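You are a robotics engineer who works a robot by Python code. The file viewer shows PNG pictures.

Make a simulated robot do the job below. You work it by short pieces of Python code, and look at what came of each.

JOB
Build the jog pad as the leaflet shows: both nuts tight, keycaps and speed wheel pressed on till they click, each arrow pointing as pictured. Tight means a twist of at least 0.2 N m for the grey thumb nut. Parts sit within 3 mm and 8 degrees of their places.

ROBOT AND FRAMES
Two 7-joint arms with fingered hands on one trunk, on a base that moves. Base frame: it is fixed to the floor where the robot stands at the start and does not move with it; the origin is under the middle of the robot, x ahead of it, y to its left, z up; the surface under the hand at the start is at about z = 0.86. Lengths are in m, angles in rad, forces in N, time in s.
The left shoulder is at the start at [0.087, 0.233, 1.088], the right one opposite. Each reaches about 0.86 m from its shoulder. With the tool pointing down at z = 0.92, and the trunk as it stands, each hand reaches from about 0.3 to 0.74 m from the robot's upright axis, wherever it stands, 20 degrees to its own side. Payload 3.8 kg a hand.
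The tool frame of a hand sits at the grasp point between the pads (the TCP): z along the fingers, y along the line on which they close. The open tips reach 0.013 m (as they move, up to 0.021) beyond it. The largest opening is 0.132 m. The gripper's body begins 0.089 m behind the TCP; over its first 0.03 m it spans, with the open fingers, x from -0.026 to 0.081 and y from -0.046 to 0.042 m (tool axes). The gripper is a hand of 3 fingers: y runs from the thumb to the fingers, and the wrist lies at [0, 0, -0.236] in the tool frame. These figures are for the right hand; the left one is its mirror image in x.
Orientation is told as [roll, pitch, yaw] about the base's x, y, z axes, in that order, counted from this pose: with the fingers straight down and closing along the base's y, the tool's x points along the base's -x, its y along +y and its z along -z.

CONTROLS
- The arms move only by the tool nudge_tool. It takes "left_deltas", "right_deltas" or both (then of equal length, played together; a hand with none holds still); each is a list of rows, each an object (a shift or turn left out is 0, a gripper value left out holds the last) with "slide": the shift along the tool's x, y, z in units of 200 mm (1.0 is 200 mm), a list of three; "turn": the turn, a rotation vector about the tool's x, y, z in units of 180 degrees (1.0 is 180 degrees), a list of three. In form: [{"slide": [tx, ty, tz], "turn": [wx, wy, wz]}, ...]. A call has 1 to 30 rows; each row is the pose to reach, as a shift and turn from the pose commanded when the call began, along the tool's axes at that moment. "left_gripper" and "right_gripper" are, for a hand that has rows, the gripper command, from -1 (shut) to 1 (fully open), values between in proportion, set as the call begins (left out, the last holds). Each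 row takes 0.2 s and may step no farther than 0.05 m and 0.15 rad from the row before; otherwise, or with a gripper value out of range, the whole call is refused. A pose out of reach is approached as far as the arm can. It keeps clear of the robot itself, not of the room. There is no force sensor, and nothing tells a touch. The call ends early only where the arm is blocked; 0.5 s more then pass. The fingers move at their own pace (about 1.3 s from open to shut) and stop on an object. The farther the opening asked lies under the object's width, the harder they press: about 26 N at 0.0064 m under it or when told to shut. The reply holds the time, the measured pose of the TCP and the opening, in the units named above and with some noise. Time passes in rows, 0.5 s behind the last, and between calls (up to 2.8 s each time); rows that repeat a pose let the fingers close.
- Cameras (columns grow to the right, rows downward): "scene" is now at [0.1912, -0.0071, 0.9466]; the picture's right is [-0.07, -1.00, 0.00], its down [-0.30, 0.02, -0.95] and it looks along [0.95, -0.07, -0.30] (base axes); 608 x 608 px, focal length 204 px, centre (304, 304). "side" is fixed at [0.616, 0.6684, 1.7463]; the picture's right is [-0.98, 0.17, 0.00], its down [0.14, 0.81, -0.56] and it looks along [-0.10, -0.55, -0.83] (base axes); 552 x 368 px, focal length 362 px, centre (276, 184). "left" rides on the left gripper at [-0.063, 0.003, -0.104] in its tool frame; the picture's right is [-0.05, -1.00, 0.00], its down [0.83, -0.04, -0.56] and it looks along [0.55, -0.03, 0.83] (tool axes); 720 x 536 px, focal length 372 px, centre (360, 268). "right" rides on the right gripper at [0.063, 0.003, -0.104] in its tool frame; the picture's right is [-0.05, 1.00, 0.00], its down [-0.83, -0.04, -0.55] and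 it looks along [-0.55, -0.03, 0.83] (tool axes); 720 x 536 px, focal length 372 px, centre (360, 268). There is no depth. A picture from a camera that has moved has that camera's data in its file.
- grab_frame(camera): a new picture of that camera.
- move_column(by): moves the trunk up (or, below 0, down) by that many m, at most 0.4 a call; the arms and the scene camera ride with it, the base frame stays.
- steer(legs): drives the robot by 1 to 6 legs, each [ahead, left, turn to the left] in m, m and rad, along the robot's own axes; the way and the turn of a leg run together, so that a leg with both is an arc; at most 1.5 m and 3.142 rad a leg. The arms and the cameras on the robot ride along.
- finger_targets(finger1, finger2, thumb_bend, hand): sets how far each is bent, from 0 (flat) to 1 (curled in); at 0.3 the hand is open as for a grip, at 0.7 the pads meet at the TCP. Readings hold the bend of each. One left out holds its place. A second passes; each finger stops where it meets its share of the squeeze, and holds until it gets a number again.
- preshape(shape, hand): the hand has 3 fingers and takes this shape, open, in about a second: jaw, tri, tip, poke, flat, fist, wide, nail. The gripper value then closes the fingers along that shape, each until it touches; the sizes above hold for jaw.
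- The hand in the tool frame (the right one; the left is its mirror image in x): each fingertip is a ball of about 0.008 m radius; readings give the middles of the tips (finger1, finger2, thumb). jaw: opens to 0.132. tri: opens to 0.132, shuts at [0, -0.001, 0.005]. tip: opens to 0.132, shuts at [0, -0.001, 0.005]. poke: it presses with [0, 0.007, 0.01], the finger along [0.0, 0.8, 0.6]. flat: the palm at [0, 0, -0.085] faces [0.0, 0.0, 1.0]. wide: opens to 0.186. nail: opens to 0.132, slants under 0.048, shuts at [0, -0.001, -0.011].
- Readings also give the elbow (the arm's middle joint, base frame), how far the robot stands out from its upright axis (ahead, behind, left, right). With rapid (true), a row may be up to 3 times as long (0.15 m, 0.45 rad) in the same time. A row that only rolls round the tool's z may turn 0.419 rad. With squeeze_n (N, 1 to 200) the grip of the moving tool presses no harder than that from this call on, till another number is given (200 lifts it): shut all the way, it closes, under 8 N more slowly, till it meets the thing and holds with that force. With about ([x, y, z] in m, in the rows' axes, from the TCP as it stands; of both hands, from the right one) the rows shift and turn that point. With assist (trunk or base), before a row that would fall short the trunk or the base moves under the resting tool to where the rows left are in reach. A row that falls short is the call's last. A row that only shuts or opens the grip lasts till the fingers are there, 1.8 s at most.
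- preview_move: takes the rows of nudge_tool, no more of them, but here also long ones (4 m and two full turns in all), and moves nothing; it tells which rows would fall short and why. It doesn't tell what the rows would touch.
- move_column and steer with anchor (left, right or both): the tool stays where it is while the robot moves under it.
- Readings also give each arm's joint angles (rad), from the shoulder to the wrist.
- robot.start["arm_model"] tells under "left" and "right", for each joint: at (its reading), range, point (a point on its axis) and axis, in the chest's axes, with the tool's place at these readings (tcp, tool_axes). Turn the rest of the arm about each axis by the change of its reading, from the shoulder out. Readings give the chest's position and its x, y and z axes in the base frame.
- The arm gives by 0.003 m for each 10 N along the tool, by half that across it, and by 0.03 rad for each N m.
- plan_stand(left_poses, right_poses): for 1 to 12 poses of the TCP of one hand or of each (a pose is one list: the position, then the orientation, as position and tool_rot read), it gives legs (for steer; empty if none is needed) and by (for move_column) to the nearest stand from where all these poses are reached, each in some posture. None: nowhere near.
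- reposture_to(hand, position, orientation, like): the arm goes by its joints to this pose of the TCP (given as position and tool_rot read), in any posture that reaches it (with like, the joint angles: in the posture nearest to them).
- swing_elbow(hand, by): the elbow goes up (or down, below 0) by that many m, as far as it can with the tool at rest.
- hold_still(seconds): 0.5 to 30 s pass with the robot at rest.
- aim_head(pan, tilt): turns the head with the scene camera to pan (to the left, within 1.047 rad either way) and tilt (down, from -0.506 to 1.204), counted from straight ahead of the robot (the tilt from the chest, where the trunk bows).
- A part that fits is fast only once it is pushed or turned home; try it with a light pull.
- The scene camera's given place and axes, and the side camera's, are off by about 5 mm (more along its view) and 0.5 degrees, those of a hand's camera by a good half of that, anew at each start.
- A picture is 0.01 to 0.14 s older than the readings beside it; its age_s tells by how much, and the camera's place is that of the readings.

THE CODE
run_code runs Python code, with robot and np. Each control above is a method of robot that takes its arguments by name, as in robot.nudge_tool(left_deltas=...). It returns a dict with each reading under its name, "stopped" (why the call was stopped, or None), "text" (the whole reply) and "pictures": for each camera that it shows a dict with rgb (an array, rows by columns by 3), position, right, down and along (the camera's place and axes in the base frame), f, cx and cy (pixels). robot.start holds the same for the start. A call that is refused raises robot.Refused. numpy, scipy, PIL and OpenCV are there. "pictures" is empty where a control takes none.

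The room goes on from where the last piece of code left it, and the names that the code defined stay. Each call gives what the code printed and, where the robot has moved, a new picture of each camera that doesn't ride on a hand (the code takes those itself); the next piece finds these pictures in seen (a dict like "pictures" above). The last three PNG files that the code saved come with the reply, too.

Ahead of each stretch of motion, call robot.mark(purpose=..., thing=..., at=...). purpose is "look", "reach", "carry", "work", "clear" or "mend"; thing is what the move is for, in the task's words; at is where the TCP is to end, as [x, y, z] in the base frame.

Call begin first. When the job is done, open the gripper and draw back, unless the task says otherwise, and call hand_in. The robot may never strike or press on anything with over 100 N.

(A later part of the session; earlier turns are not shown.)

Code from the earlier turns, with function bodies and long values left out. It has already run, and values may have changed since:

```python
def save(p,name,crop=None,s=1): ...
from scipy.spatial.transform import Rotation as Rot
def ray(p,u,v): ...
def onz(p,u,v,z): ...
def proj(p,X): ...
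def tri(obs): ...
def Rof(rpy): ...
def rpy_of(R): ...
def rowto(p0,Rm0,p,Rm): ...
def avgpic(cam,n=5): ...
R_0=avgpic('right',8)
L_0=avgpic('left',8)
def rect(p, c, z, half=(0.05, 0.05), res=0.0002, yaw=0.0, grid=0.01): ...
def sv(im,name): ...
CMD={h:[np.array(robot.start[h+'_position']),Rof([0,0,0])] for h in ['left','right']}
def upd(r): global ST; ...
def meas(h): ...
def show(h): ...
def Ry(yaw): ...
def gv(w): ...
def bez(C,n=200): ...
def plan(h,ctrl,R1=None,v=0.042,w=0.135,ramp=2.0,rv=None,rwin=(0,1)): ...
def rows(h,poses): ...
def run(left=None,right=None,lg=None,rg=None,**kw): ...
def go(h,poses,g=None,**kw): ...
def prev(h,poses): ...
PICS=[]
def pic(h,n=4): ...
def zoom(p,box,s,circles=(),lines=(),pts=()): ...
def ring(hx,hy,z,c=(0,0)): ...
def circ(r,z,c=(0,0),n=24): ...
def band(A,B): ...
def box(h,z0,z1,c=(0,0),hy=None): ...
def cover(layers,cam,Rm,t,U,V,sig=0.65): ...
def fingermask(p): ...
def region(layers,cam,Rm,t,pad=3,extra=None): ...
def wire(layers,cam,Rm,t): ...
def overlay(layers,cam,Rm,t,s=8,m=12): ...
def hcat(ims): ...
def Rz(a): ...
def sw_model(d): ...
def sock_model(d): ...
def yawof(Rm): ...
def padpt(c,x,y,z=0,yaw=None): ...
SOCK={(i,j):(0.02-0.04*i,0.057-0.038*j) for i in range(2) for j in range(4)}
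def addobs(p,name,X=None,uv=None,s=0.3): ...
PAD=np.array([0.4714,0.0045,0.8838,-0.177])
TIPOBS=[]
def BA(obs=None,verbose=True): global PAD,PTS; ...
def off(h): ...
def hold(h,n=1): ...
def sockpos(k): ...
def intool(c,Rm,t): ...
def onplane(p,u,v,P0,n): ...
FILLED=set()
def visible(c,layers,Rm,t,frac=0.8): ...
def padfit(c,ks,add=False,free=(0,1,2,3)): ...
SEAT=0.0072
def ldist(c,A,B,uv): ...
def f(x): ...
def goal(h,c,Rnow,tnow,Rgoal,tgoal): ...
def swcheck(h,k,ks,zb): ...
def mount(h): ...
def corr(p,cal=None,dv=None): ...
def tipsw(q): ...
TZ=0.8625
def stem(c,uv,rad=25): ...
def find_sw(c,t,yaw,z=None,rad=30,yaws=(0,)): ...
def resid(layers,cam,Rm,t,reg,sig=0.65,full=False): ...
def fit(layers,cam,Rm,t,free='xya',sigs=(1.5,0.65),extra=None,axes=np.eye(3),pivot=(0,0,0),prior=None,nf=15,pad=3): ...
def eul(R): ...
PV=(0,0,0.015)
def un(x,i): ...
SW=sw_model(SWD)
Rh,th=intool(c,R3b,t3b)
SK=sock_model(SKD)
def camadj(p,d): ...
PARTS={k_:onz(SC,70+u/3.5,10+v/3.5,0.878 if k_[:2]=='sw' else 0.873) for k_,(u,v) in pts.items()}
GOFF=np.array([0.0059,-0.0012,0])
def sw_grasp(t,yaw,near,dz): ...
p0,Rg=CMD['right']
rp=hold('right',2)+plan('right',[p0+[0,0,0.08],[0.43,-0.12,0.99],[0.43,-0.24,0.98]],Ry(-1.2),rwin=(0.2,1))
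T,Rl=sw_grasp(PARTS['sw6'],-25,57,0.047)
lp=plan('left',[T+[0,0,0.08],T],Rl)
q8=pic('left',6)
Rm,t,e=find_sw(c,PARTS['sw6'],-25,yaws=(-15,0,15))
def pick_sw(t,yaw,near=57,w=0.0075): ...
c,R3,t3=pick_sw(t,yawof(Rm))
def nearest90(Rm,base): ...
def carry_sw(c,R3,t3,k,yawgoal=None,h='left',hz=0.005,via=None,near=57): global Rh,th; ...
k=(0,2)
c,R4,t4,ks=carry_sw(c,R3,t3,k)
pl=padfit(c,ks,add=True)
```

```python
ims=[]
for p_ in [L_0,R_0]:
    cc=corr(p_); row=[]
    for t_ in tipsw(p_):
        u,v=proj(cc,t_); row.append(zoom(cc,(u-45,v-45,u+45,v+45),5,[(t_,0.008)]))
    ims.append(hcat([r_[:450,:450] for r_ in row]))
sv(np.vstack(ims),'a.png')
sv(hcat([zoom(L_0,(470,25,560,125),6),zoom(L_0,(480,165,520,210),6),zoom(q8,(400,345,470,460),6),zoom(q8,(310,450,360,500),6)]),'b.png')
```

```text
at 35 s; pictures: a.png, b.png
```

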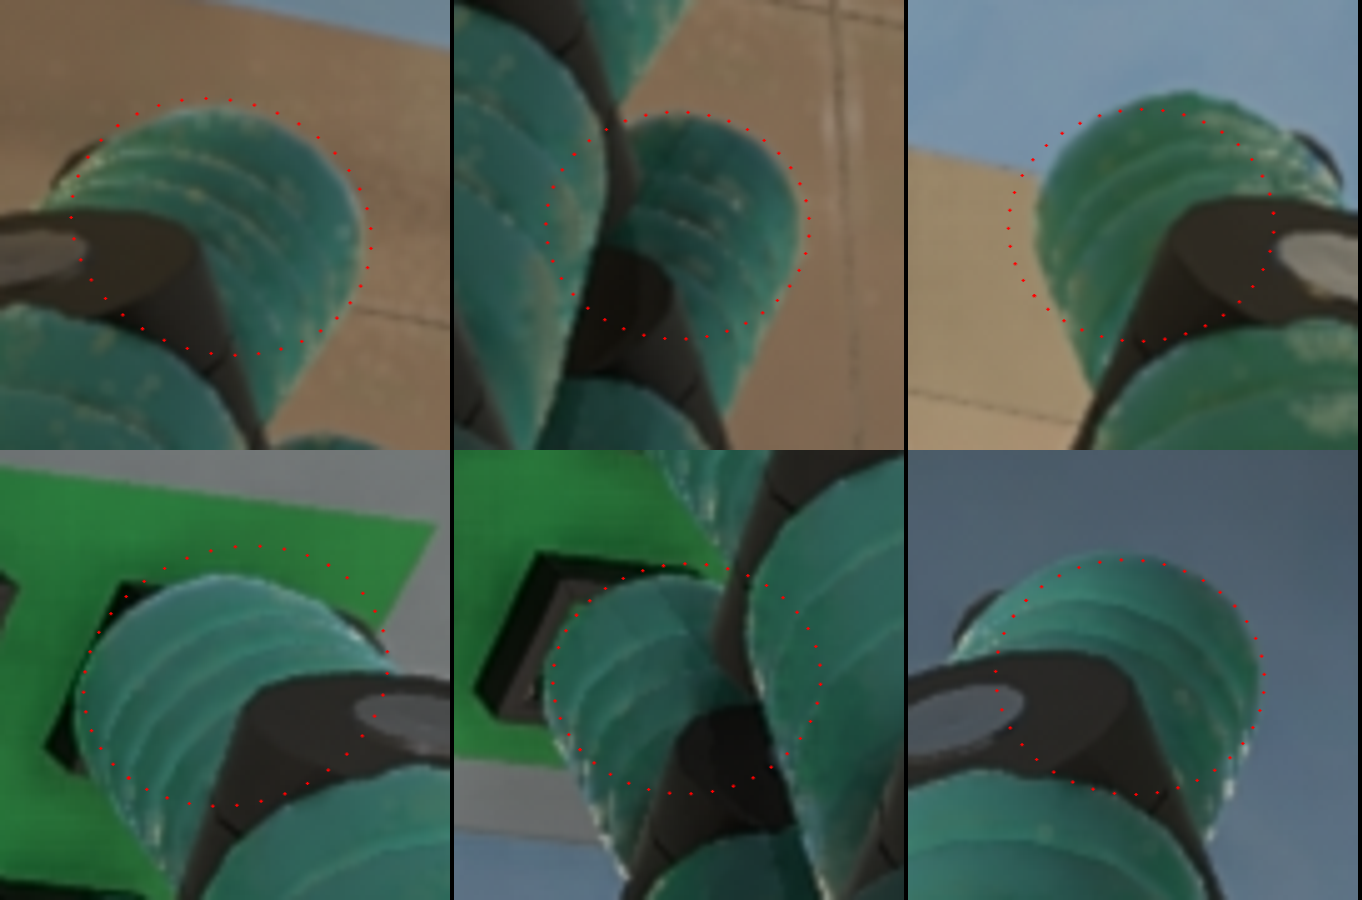

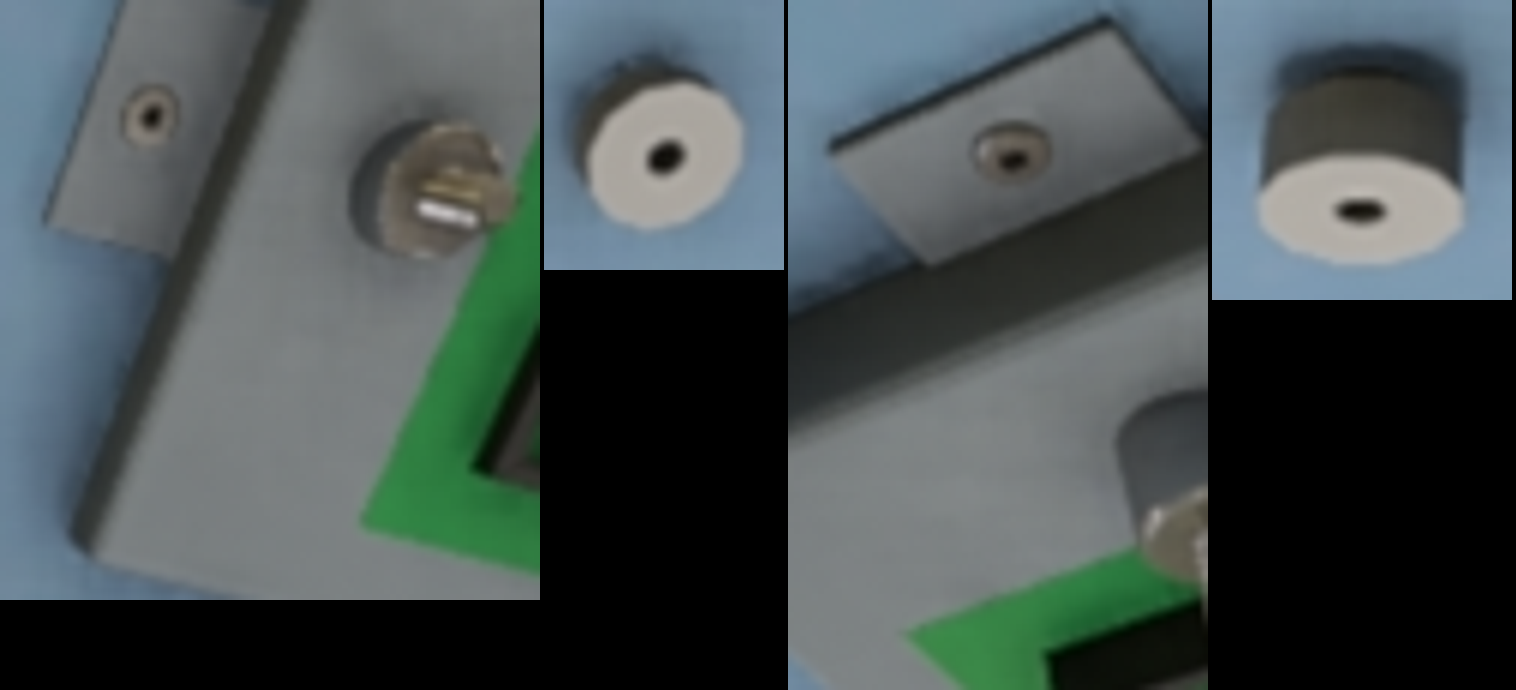

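```python
cc=corr(L_0)
for i,du,dv_ in [(0,-2.5,-0.5),(1,-2.5,-1),(2,4.5,-4)]:
    uv=proj(cc,tipsw(L_0)[i])+[du,dv_]; TIPOBS.append((L_0,i,uv[0],uv[1],2.5))
for n,a,b in [('tabL',(470+151/6,25+117/6),(400+(1014-788)/6,345+160/6)),('pcbNL',(470+361/6,25+523/6),(400+(904-788)/6,345+635/6)),('nutL',(480+(665-544)/6,165+157/6),(310+(1360-1212)/6,450+211/6))]:
    addobs(L_0,n,uv=a,s=0.3);addobs(q8,n,uv=b,s=0.3)
qh=c['raw']; addobs(qh,'pcbNL',uv=(84/1.5,56/1.5),s=0.7)
BA()
c0=corr(PICS[qh['id']-1]); _,tt,_=find_sw(corr(q8),PARTS['sw6'],-28); print(tt)
c=corr(qh)
R4,t4,e=fit(SW,c,R4,t4,'xyrpa',sigs=(0.9,0.65),pivot=PV)
pl=padfit(c,ks)
print('offset pad frame',Rz(pl[3]).T@(t4-padpt(pl[:3],*SOCK[k],0,pl[3]))*1e3,eul(Rz(pl[3]).T@R4),e)
```

```text
left [ 0.73 -2.03  0.53  6.3   0.14 -3.57] [0.5 0.4 0.6 1.6 1.9 1.4]
right [-2.24 -3.29 -1.5   4.29  3.09 -4.63] [0.4 0.3 0.6 1.6 2.4 1.3]
pad [ 0.4751  0.      0.8847 -0.1724] [0.2 0.2 0.5 1.2] rms 0.320485269394547
{'sw7': [446.2, -290.8, 880.7], 'sw8': [335.0, -336.9, 881.7], 'tabL': [497.2, 126.3, 865.7], 'pcbNL': [448.0, 85.7, 877.2], 'nutL': [372.7, 91.7, 874.8]}
 view 0 [-0.28  0.19  0.06 -0.02 -0.34  0.31]
 view 1 [-0.06 -0.01  0.14 -0.47  0.11 -1.12]
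 view 3 [-0.34  0.25 -0.31  0.5   0.83 -0.15]
 view 4 [ 0.37 -0.2   0.23 -0.02 -0.02  0.01]
 view 7 [ 0.12 -0.15  0.13  0.3  -0.2  -0.43]
 view 8 [ 0.2   0.07  0.03  0.   -0.05  0.02]
 view 16 [ 0.06 -0.08  0.02 -0.03 -0.03  0.  ]
 view 18 [-0.3  -0.18 -0.1  -0.11  0.2   0.07]
 view 20 [ 0.18 -0.08 -0.1   0.21 -0.16  0.94]
 view 22 [ 0.03  0.21 -0.11  0.02  0.17  0.45]
[0.5349 0.23   0.8625]
padfit d [ 0.15 -0.29  0.45 -0.69] res px [ 0.03 -0.15  0.09  0.06 -0.14  0.08] e [3.2, 3.8, 5.0]
offset pad frame [0.8452 0.4327 3.9968] [-1.1  5.4 -3.1] 10.796400658035813
at 35 s; pictures: none, as the robot has not moved
```

```python
TZ=0.8631
def insert_sw(c,R4,t4,pl,k,h='left',keep=0.2):
    Rs=Rz(nearest90(R4,pl[3]))
    Rgoal=Rot.from_rotvec(keep*Rot.from_matrix(R4@Rs.T).as_rotvec()).as_matrix()@Rs
    pg,Rg=goal(h,c,R4,t4,Rgoal,padpt(pl[:3],*SOCK[k],0.0015,pl[3])); print('corr',(pg-CMD[h][0])*1e3)
    ps=[(pg-[0,0,dz],Rg) for dz in [0,0.0015,0.0035,0.006,0.0085]]
    if np.linalg.norm(Rot.from_matrix(Rg@CMD[h][1].T).as_rotvec())>0.07: ps=plan(h,[pg],Rg,v=0.005,w=0.06,ramp=0)[:-1]+ps
    go(h,ps); show(h)
    q=pic(h,6); c=corr(q)
    tn=padpt(pl[:3],*SOCK[k],-SEAT,pl[3]); Cs=avgpic('scene'); u,v=proj(Cs,tn+[0,0,0.015])
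    sv(hcat([overlay(SW,c,Rz(pl[3]),tn),zoom(Cs,(u-25,v-27,u+25,v+20),16)]),'a.png')
    R5,t5,e=fit(SW,c,Rz(pl[3]),tn,'xyrpa',sigs=(0.9,0.65),pivot=PV); print('seated?',(t5-tn)*1e3,eul(Rz(pl[3]).T@R5),e)
R4,t4,e=fit(SW,c,R4,t4+[0,0,0.0006],'xyrpa',sigs=(0.65,),pivot=PV)
insert_sw(c,R4,t4,pl,k)
```

```text
corr [-2.7572 -0.4335 -2.8177]
t 36.6 left [ 0.4962 -0.0186  0.8966] [ 0.04  -0.004  0.946] err mm [1.7 0.1 0.1] rot err [-0.0038  0.0002  0.0018] w 0.0084 bend [0.68, 0.67, 0.67] tips [[-12.5, 10.8, 5.0], [12.4, 14.2, 4.4], [0.0, -12.9, 3.6]] q [2.231, 0.648, -1.51, 1.513, -1.29, 1.487, 0.691]
seated? [0.0924 0.6928 0.0206] [ 2.9 -0.8  0.5] 12.166934311854211
at 37 s; pictures: scene, side, a.png
```

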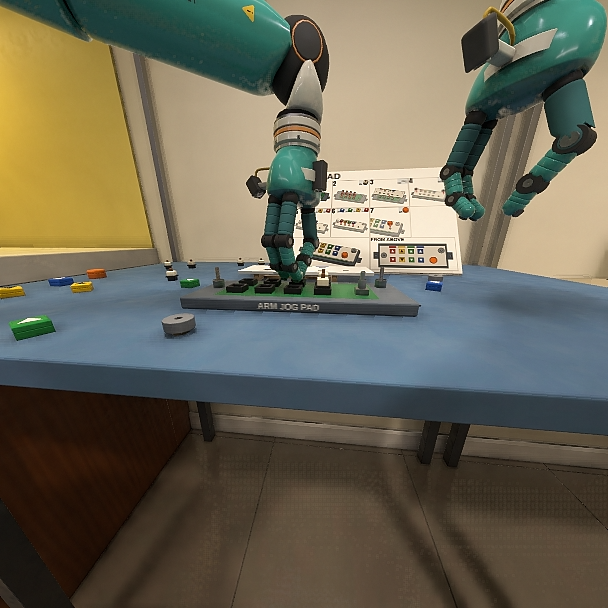

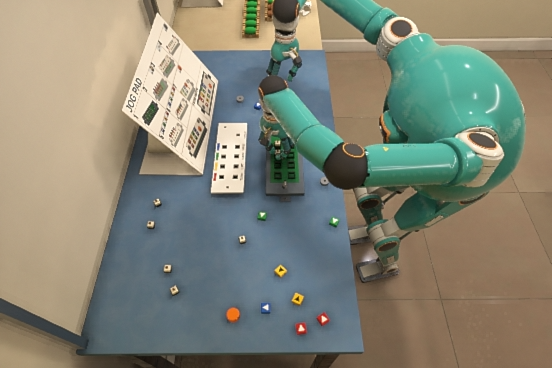

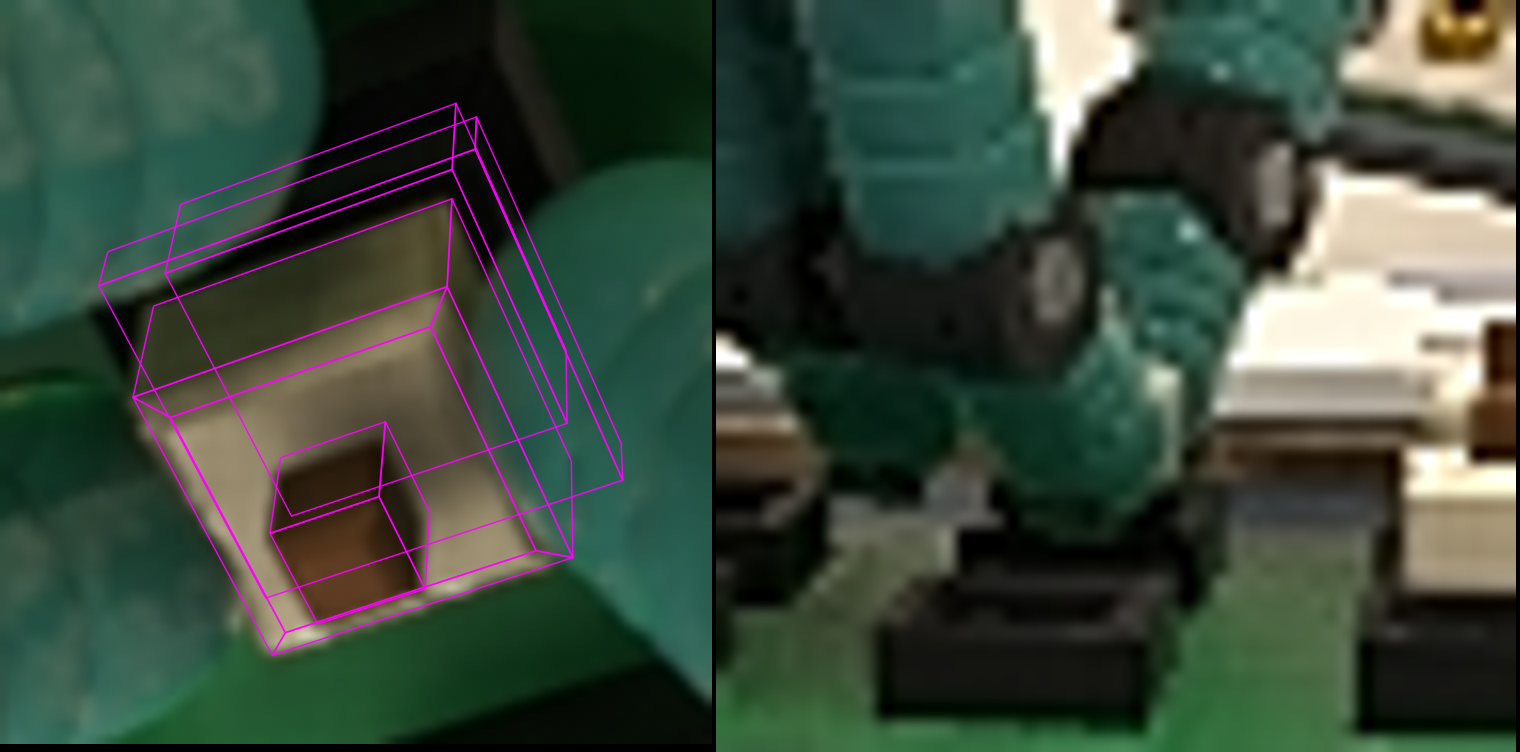

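```python
FILLED.add(k)
def next_sw(t,yaw,near=57,via=None,yaws=(-15,0,15)):
    T,Rl=sw_grasp(t,yaw,near,0.047); p0=CMD['left'][0]
    robot.mark(purpose='clear',thing='switch',at=(p0+[0,0,0.04]).tolist())
    lp=hold('left',2)+plan('left',[p0+[0,0,0.09]]+(via or [])+[T+[0,0,0.06],T],Rl,rwin=(0.15,0.95))
    robot.mark(purpose='reach',thing='switch',at=(T-[0,0,0.0278]).tolist())
    go('left',lp,gv(0.026)); show('left')
    q=pic('left',6); c=corr(q)
    Rm,t,e=find_sw(c,t,yaw,yaws=yaws,rad=45); print(t,yawof(Rm),e)
    sv(zoom(c,(240,150,500,320),4,[],wire(SW,c,Rm,t)),'b.png')
    return t,yawof(Rm),e
Rm,t,e=find_sw(corr(q8),PARTS['sw5'],0,yaws=(-15,0,15)); print(t,yawof(Rm),e)
t,yw,e=next_sw(t,yawof(Rm),yaws=(0,))
assert e<13
c,R3,t3=pick_sw(t,yw)
```

```text
[0.633  0.2353 0.8631] 5.538053298379896 9.322563517102799
t 40.4 left [0.6341 0.2418 0.9096] [-0.001 -0.001  1.268] err mm [ 0.4  0.5 -0.5] rot err [ 0.0007 -0.0013  0.002 ] w 0.026 bend [0.62, 0.62, 0.62] tips [[-12.1, 20.4, 4.4], [11.7, 21.0, 5.1], [-0.3, -21.8, 4.5]] q [2.122, 1.037, -1.552, 1.168, -1.311, 1.532, 0.272]
[0.6341 0.2361 0.8631] 6.289324690885138 10.738578207876548
t 43.2 left [0.6369 0.2405 0.8824] [-0.002 -0.002  1.276] err mm [ 2.3 -1.6  0.1] rot err [ 0.0013 -0.0025 -0.0031] w 0.0082 bend [0.72, 0.67, 0.68] tips [[-12.9, 6.0, 3.0], [12.0, 12.8, 6.4], [-0.3, -10.9, 2.6]] q [2.077, 1.03, -1.557, 1.178, -1.328, 1.484, 0.286]
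[0.6333 0.2373 0.8632] [ 1.1 -5.6 11.5] 12.380696007438111 in tool [ 0.005  -0.0001  0.0191]
at 43 s; pictures: scene, side, b.png, a.png
```

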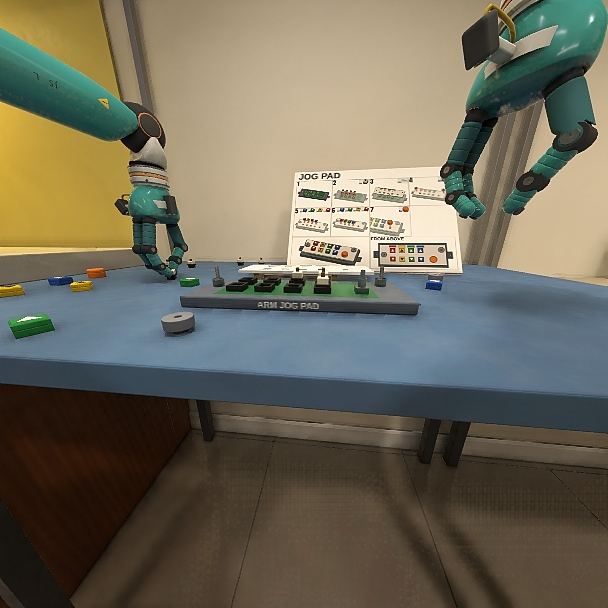

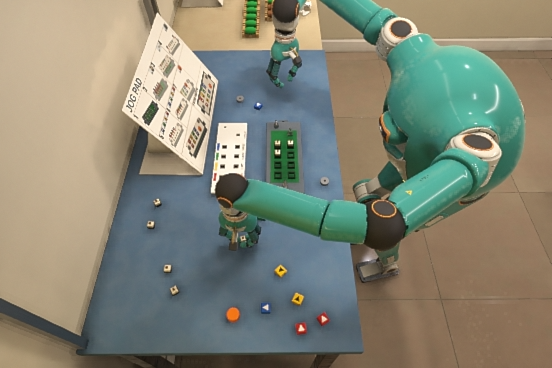

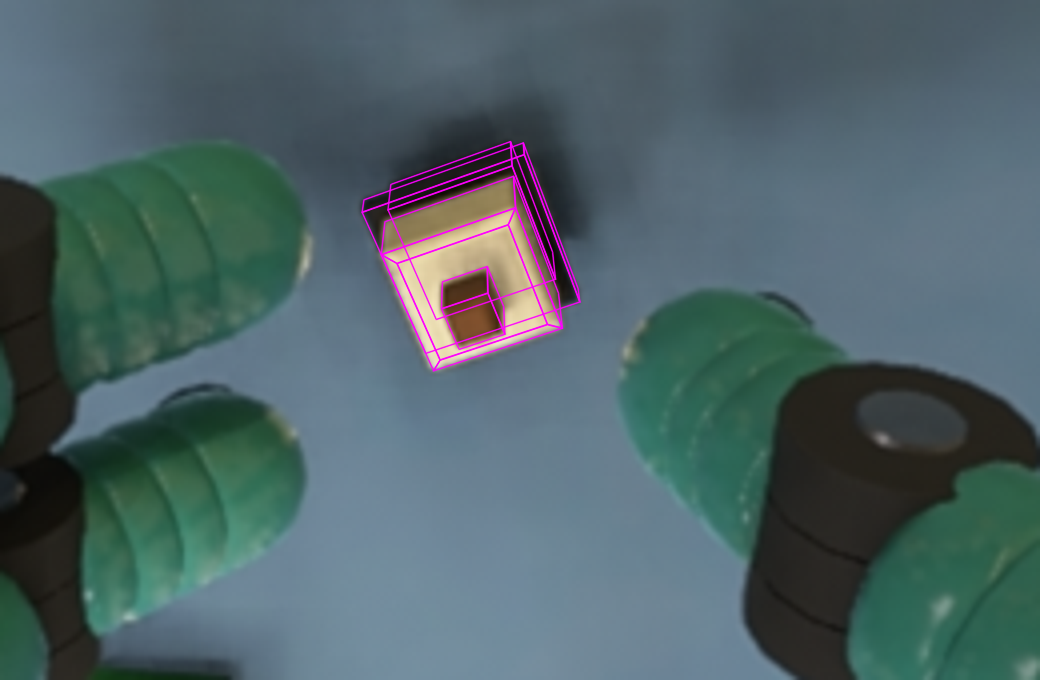

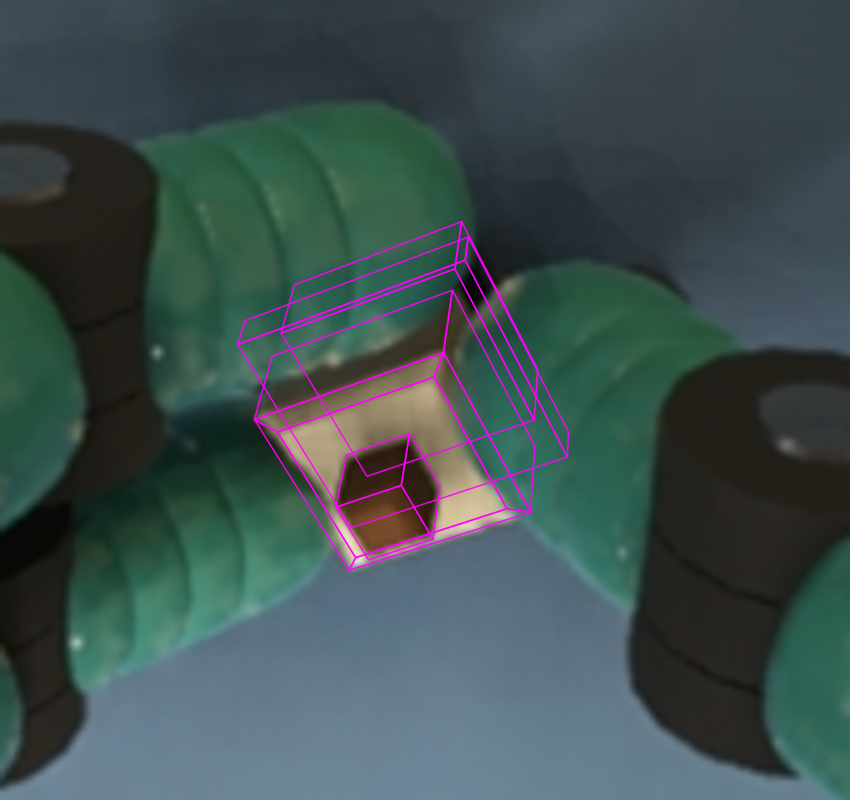

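```python
RH0,TH0=intool(corr(qh),R4,t4); print(eul(Ry(0)@RH0),TH0)
def carry_std(k,via=None):
    c=corr(PICS[-1]); R3=c['R']@RH0; t3=c['tcp']+c['R']@TH0
    c,R4,t4,ks=carry_sw(c,R3,t3,k,via=via)
    return c,R4,t4,ks
k=(1,2)
c,R4,t4,ks=carry_std(k)
pl=padfit(c,ks,add=True)
print('offset pad frame',Rz(pl[3]).T@(t4-padpt(pl[:3],*SOCK[k],0,pl[3]))*1e3,eul(Rz(pl[3]).T@R4))
```

```text
[ -1.6  -0.9 -64.6] [ 0.0048 -0.0007  0.0183]
t 46.1 left [ 0.4569 -0.0124  0.908 ] [ 0.025 -0.017  0.96 ] err mm [ 2.4 -0.9 -0.1] rot err [-0.0023 -0.0001  0.0041] w 0.0074 bend [0.7, 0.67, 0.68] tips [[-11.8, 8.7, 3.7], [12.0, 12.8, 6.4], [-0.4, -11.6, 3.8]] q [2.257, 0.707, -1.503, 1.705, -1.29, 1.461, 0.841]
held [0.7904 0.0029 5.0358] [ 2.2 -3.3 -8.4] 13.669425012119335
[(0, 1), (1, 1)]
padfit d [-0.49  1.23  0.05 -0.07] res px [-0.01 -0.    0.01  0.01] e [3.1, 3.0]
offset pad frame [ 1.4746 -0.992   4.9883] [ 2.2 -3.3  1.5]
at 46 s; pictures: scene, side, b.png, a.png
```

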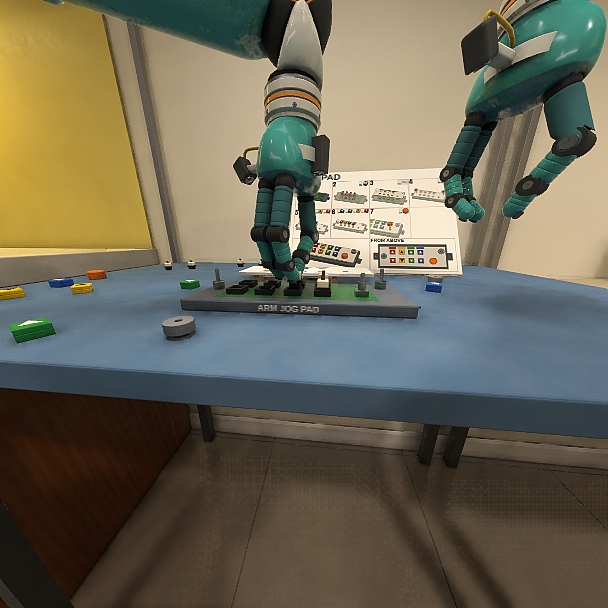

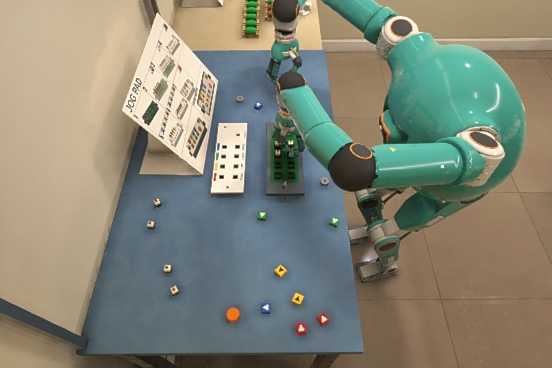

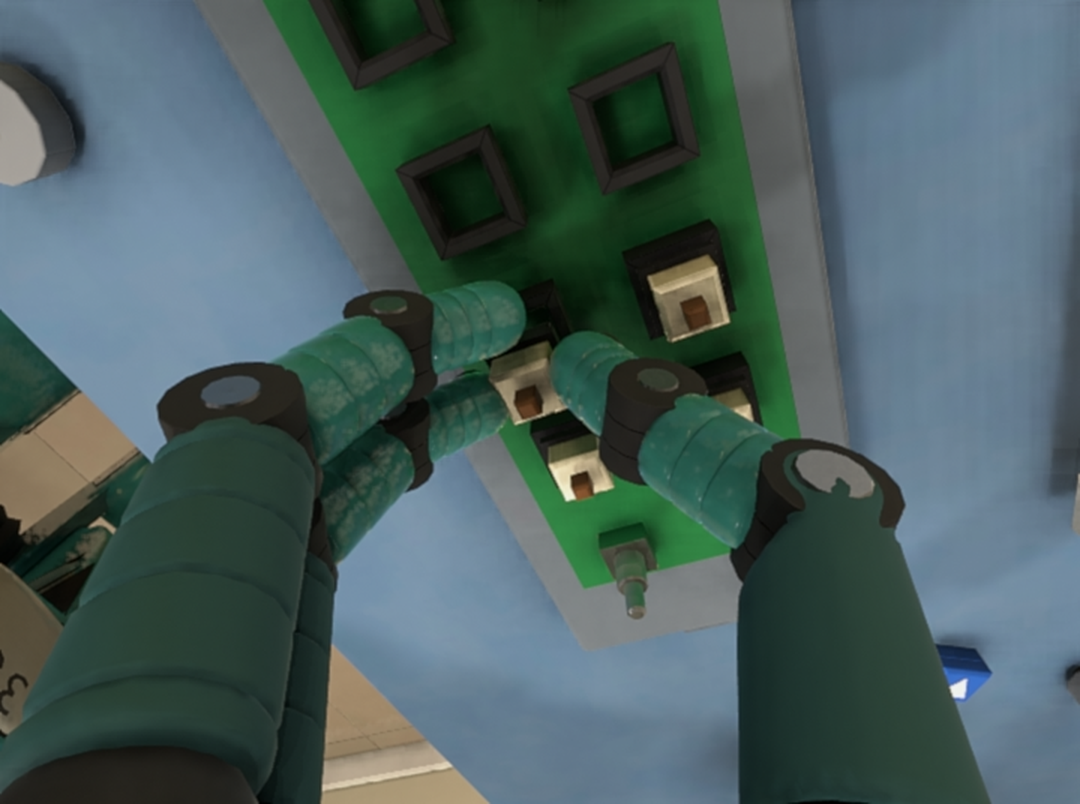

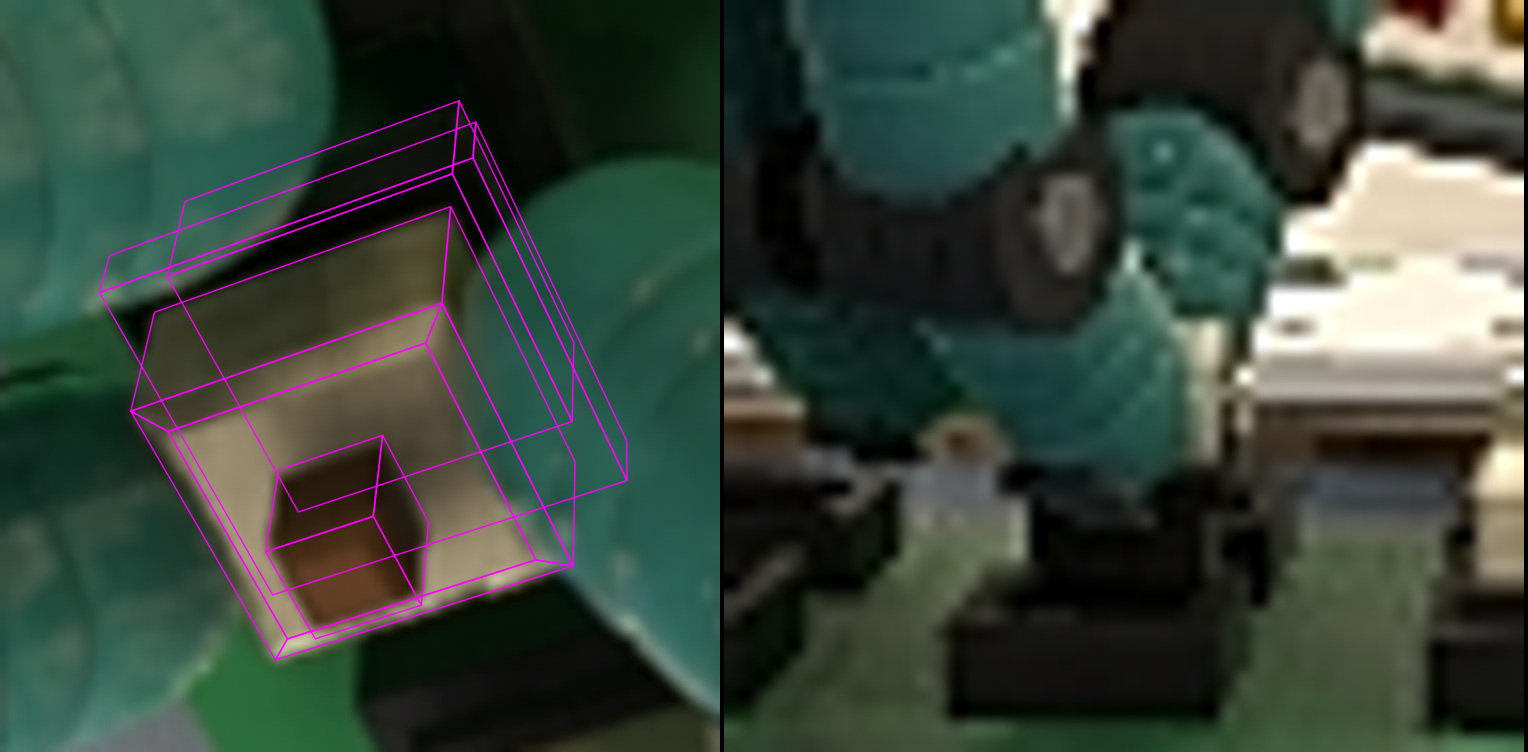

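```python
def shrink(c,R4,t4,w=0.5):
    Rp=c['R']@RH0; Rn=Rot.from_rotvec(w*Rot.from_matrix(R4@Rp.T).as_rotvec()).as_matrix()@Rp
    pv=np.array([0,0,0.017]); return Rn,t4+R4@pv-Rn@pv
R4,t4=shrink(c,R4,t4)
insert_sw(c,R4,t4,pl,k)
```

```text
corr [-0.2438  1.6633 -3.5633]
t 47.3 left [ 0.4571 -0.0093  0.8997] [0.032 0.007 0.944] err mm [2.8 0.6 3.7] rot err [-0.0065 -0.0056 -0.0006] w 0.0078 bend [0.68, 0.67, 0.68] tips [[-12.2, 11.0, 5.4], [11.7, 12.9, 4.8], [-0.4, -11.6, 3.8]] q [2.231, 0.719, -1.501, 1.703, -1.29, 1.45, 0.81]
seated? [-4.7906 -0.0941  0.291 ] [-6.4  9.3 -8. ] 15.127630758794139
at 47 s; pictures: scene, side, a.png
```

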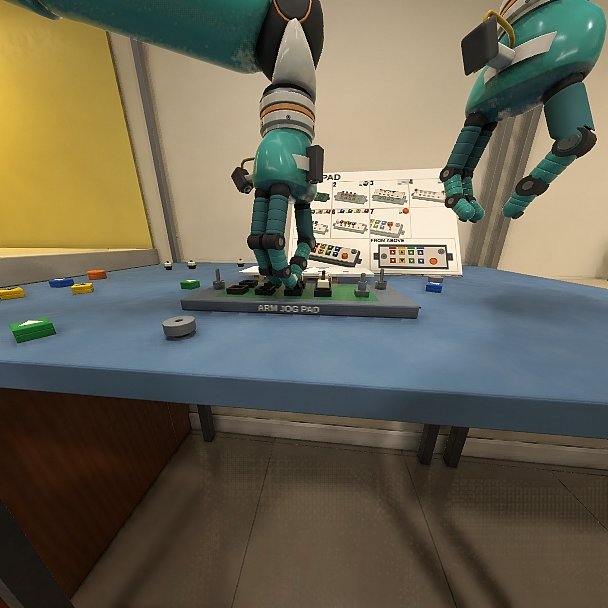

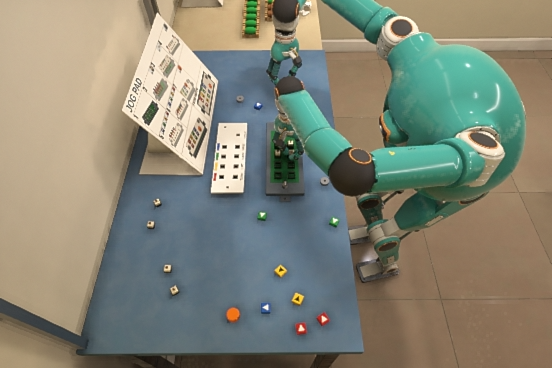

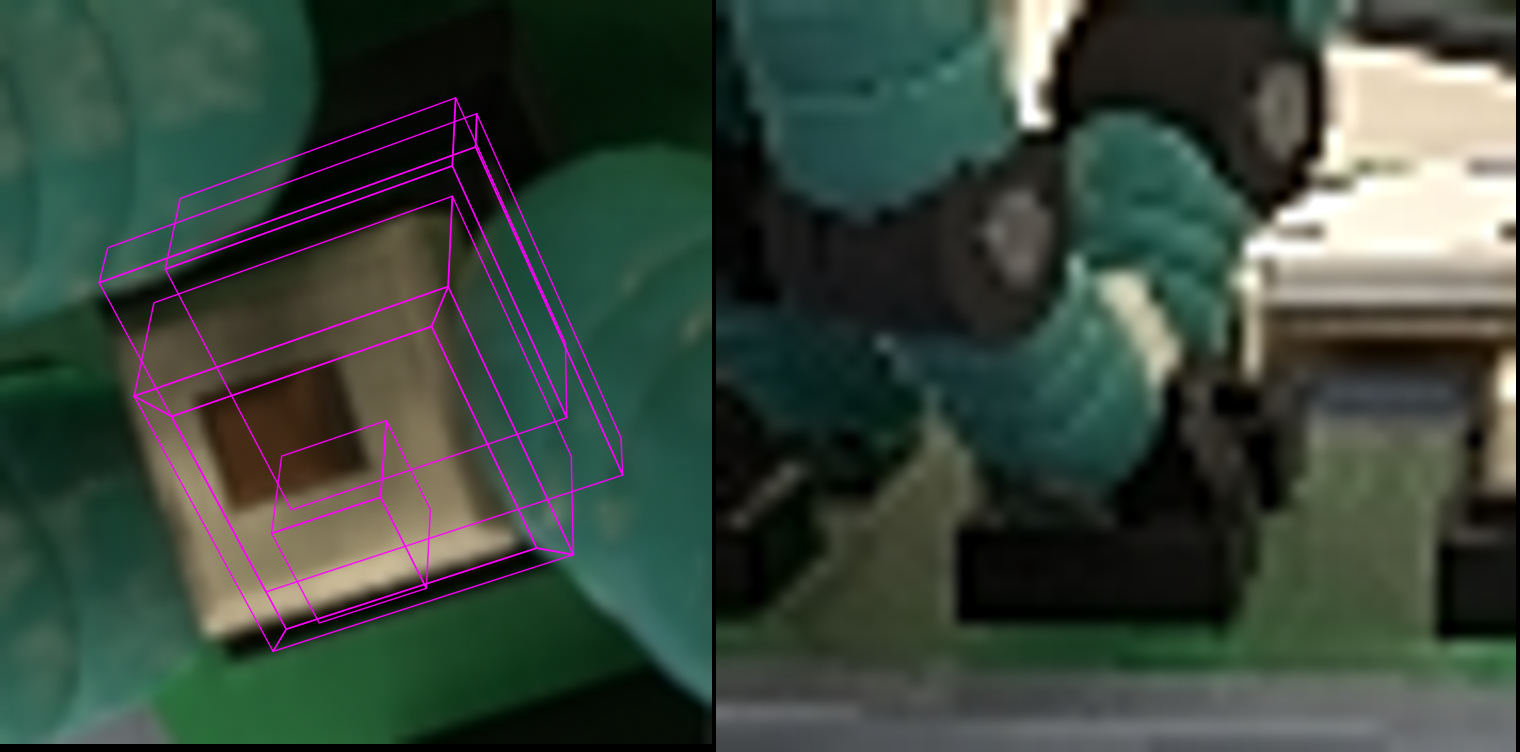

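```python
qx=PICS[-1]; c=corr(qx,dv=np.array([0.4,0.6,3.6,-4,-5,-3]))
pl=padfit(c,[(0,1),(1,1)]); tn=padpt(pl[:3],*SOCK[k],0,pl[3]); Rp=Rz(pl[3])
best=[]
for roll in [-25,-35]:
    Ri=Rp@Rot.from_euler('x',roll,degrees=True).as_matrix(); pc=c['tcp']+c['R']@(TH0+RH0@np.array(PV))
    best.append(fit(SW,c,Ri,pc-Ri@np.array(PV),'xyrpa',sigs=(1.2,0.65),pivot=PV))
R5,t5,e=min(best,key=lambda r:r[2]); print(Rp.T@(t5-tn)*1e3,eul(Rp.T@R5),e)
for nm,X in [('b+y',[0,.0069,0]),('b-y',[0,-.0069,0]),('fl+y',[0,.0087,.007]),('fl-y',[0,-.0087,.007]),('pinch',PV)]: print(nm,Rp.T@(t5+R5@np.array(X)-tn)*1e3)
Cs=avgpic('scene',8); u,v=proj(Cs,tn+[0,0,0.008])
sv(hcat([zoom(c,(300,170,400,300),7,lines=wire(SW,c,R5,t5)+wire(SK[1:],c,Rp,tn)),np.clip(zoom(Cs,(u-25,v-27,u+25,v+20),18)*1.6,0,255).astype(np.uint8)]),'a.png')
```

```text
padfit d [-1.19 -0.43 -0.2  -0.48] res px [-0.   -0.06  0.01  0.06] e [3.2, 3.1]
[-0.8458 -7.1713  0.7544] [-42.3   0.1  -1.5] 10.641429026087833
b+y [-0.7156 -2.0733 -3.8935]
b-y [ -0.976  -12.2694   5.4023]
fl+y [-0.5495  3.97    0.0675]
fl-y [-0.8779 -8.8858 11.7884]
pinch [-0.5627  2.9289 11.8406]
at 47 s; pictures: a.png
```

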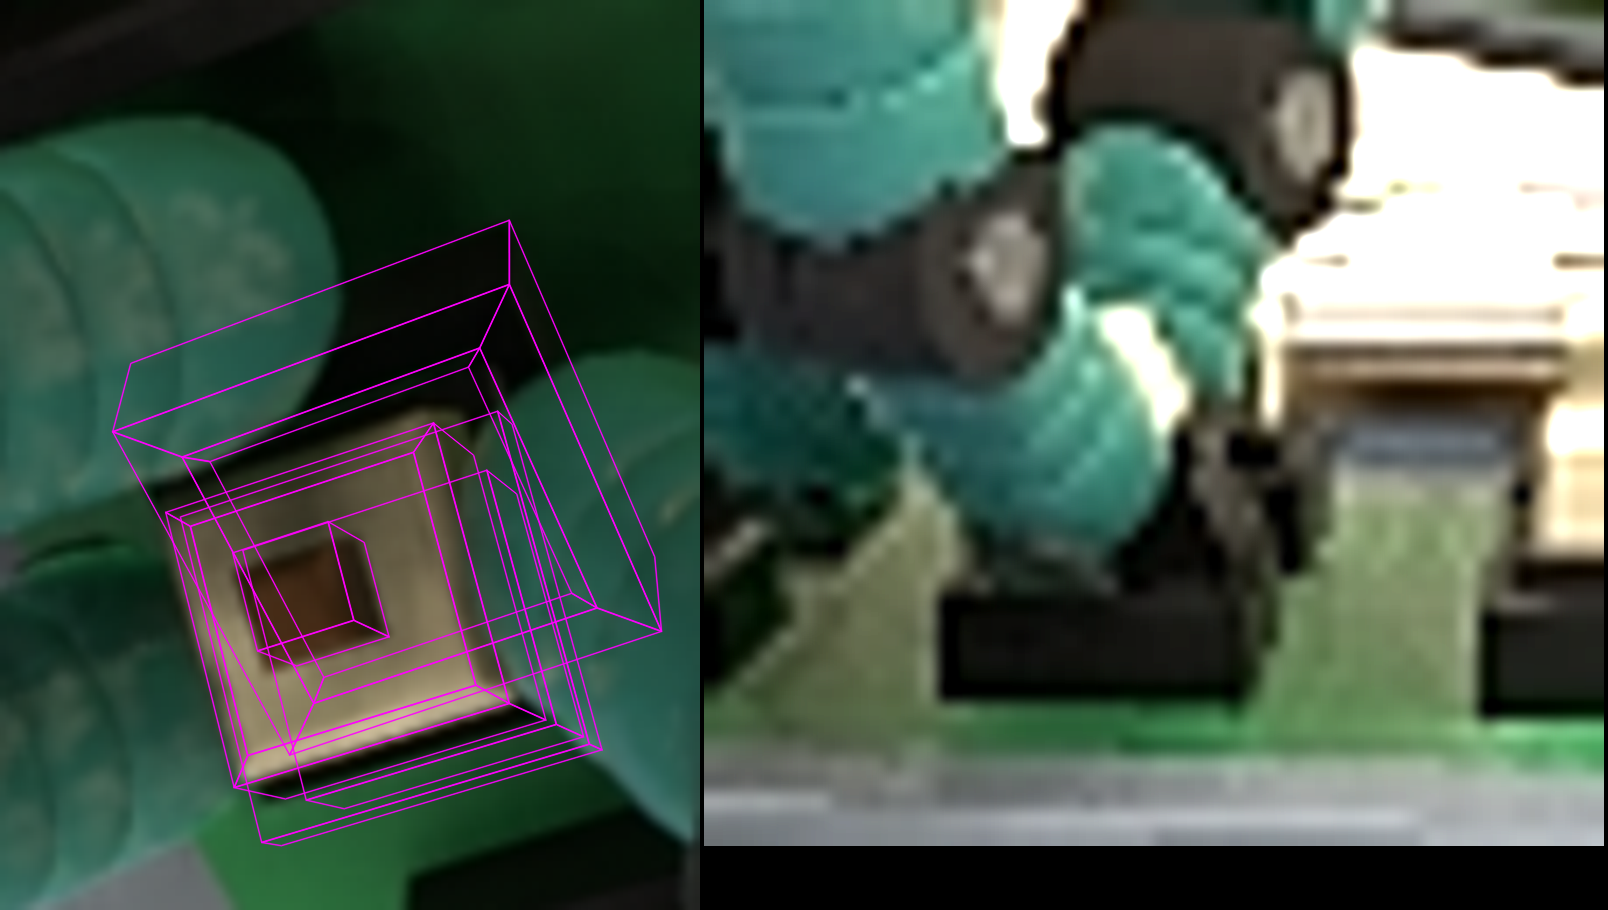

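```python
pl=PAD+np.array([-0.49,1.23,0.05,-0.07])*1e-3; Rp=Rz(pl[3]); tn=padpt(pl[:3],*SOCK[k],0,pl[3])
p0,Rg0=CMD['left']; pvt=TH0+RH0@np.array(PV)
pinch0=p0+Rg0@pvt; print(Rp.T@(pinch0-tn)*1e3)
ps=[]
for dz,a in [(0.004,0),(0.009,0),(0.012,3),(0.013,9),(0.013,16),(0.013,23),(0.0125,28),(0.012,30)]:
    Rg=Rot.from_rotvec(Rp[:,0]*np.radians(a)).as_matrix()@Rg0
    ps.append((pinch0+[0,0,dz]-Rg@pvt,Rg))
rp=plan('right',[[0.43,-0.34,0.985]],None)
print(robot.preview_move(left_deltas=rows('left',ps),right_deltas=rows('right',(rp+[rp[-1]]*8)[:8]))['text'])
```

```text
[0.0468 0.435  7.9901]
every row is in reach
left fingertips at the last pose, as now bent (base frame): [[0.453, 0.004, 0.914], [0.438, -0.012, 0.904], [0.465, -0.017, 0.904]]
right fingertips at the last pose, as now bent (base frame): [[0.443, -0.322, 0.98], [0.452, -0.344, 0.979], [0.411, -0.347, 0.981]]
at 47 s; pictures: scene, side
```

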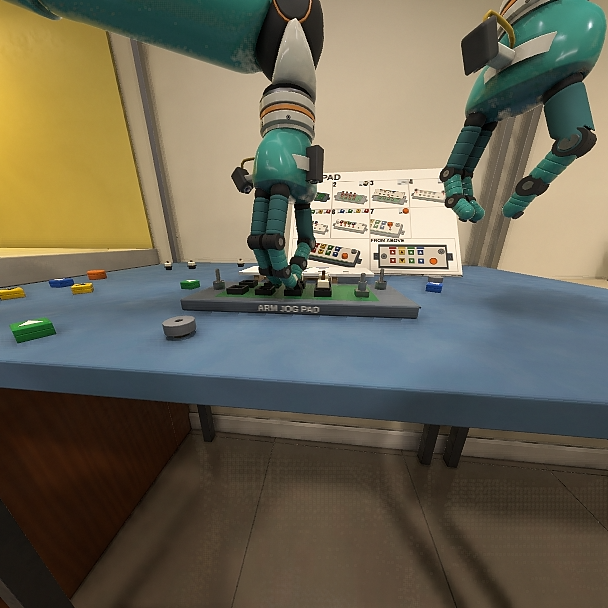

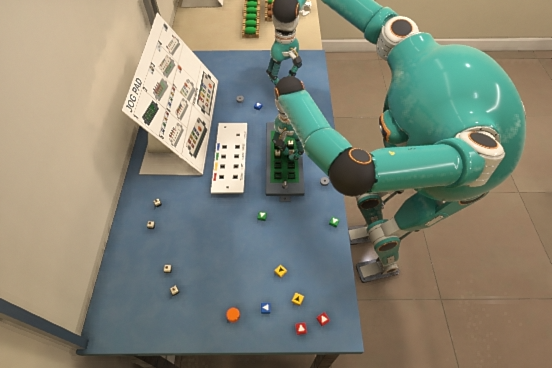

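```python
robot.mark(purpose='mend',thing='switch',at=(p0+[0,0,0.0125]).tolist())
go('left',[(p0+[0,0,dz],Rg0) for dz in [0.004,0.009,0.0125]]); show('left')
def heldfit(c,rolls,Rp):
    pc=c['tcp']+c['R']@pvt; best=[]
    for roll in rolls:
        Ri=Rp@Rot.from_euler('x',roll,degrees=True).as_matrix()
        best.append(fit(SW,c,Ri,pc-Ri@np.array(PV),'xyrpa',sigs=(1.0,0.65),pivot=PV)); print(roll,eul(Rp.T@best[-1][0]),best[-1][2])
    return min(best,key=lambda r:r[2])
q=pic('left',8); c=corr(q); pl=padfit(c,[(0,1),(1,1)]); tn=padpt(pl[:3],*SOCK[k],0,pl[3]); Rp=Rz(pl[3])
R5,t5,e=heldfit(c,[-10,-20,-30],Rp); print(Rp.T@(t5-tn)*1e3,Rp.T@(t5+R5@np.array(PV)-tn)*1e3)
Cs=avgpic('scene',8); u,v=proj(Cs,tn+[0,0,0.012])
sv(hcat([zoom(c,(300,170,400,300),7,lines=wire(SW,c,R5,t5)),np.clip(zoom(Cs,(u-25,v-27,u+25,v+20),18)*1.6,0,255).astype(np.uint8)]),'a.png')
```

```text
t 48.4 left [ 0.4561 -0.0104  0.9098] [0.036 0.007 0.944] err mm [ 1.8 -0.5  1.3] rot err [-0.0041 -0.0024 -0.0006] w 0.0078 bend [0.7, 0.67, 0.68] tips [[-12.7, 9.2, 4.8], [12.2, 13.3, 5.8], [-0.4, -11.6, 3.8]] q [2.243, 0.719, -1.491, 1.7, -1.274, 1.466, 0.808]
padfit d [-0.47  0.57 -0.21  1.22] res px [ 0.08  0.12 -0.08 -0.13] e [3.2, 2.9]
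-10 [-15.1   2.1  -3.4] 15.318380749142882
-20 [-15.1   2.1  -3.4] 15.297704230800555
-30 [-25.7   2.4  -3.5] 10.522551740254029
[-2.0717 -4.5207  7.2521] [-1.1088  1.9424 20.754 ]
at 48 s; pictures: scene, side, a.png
```

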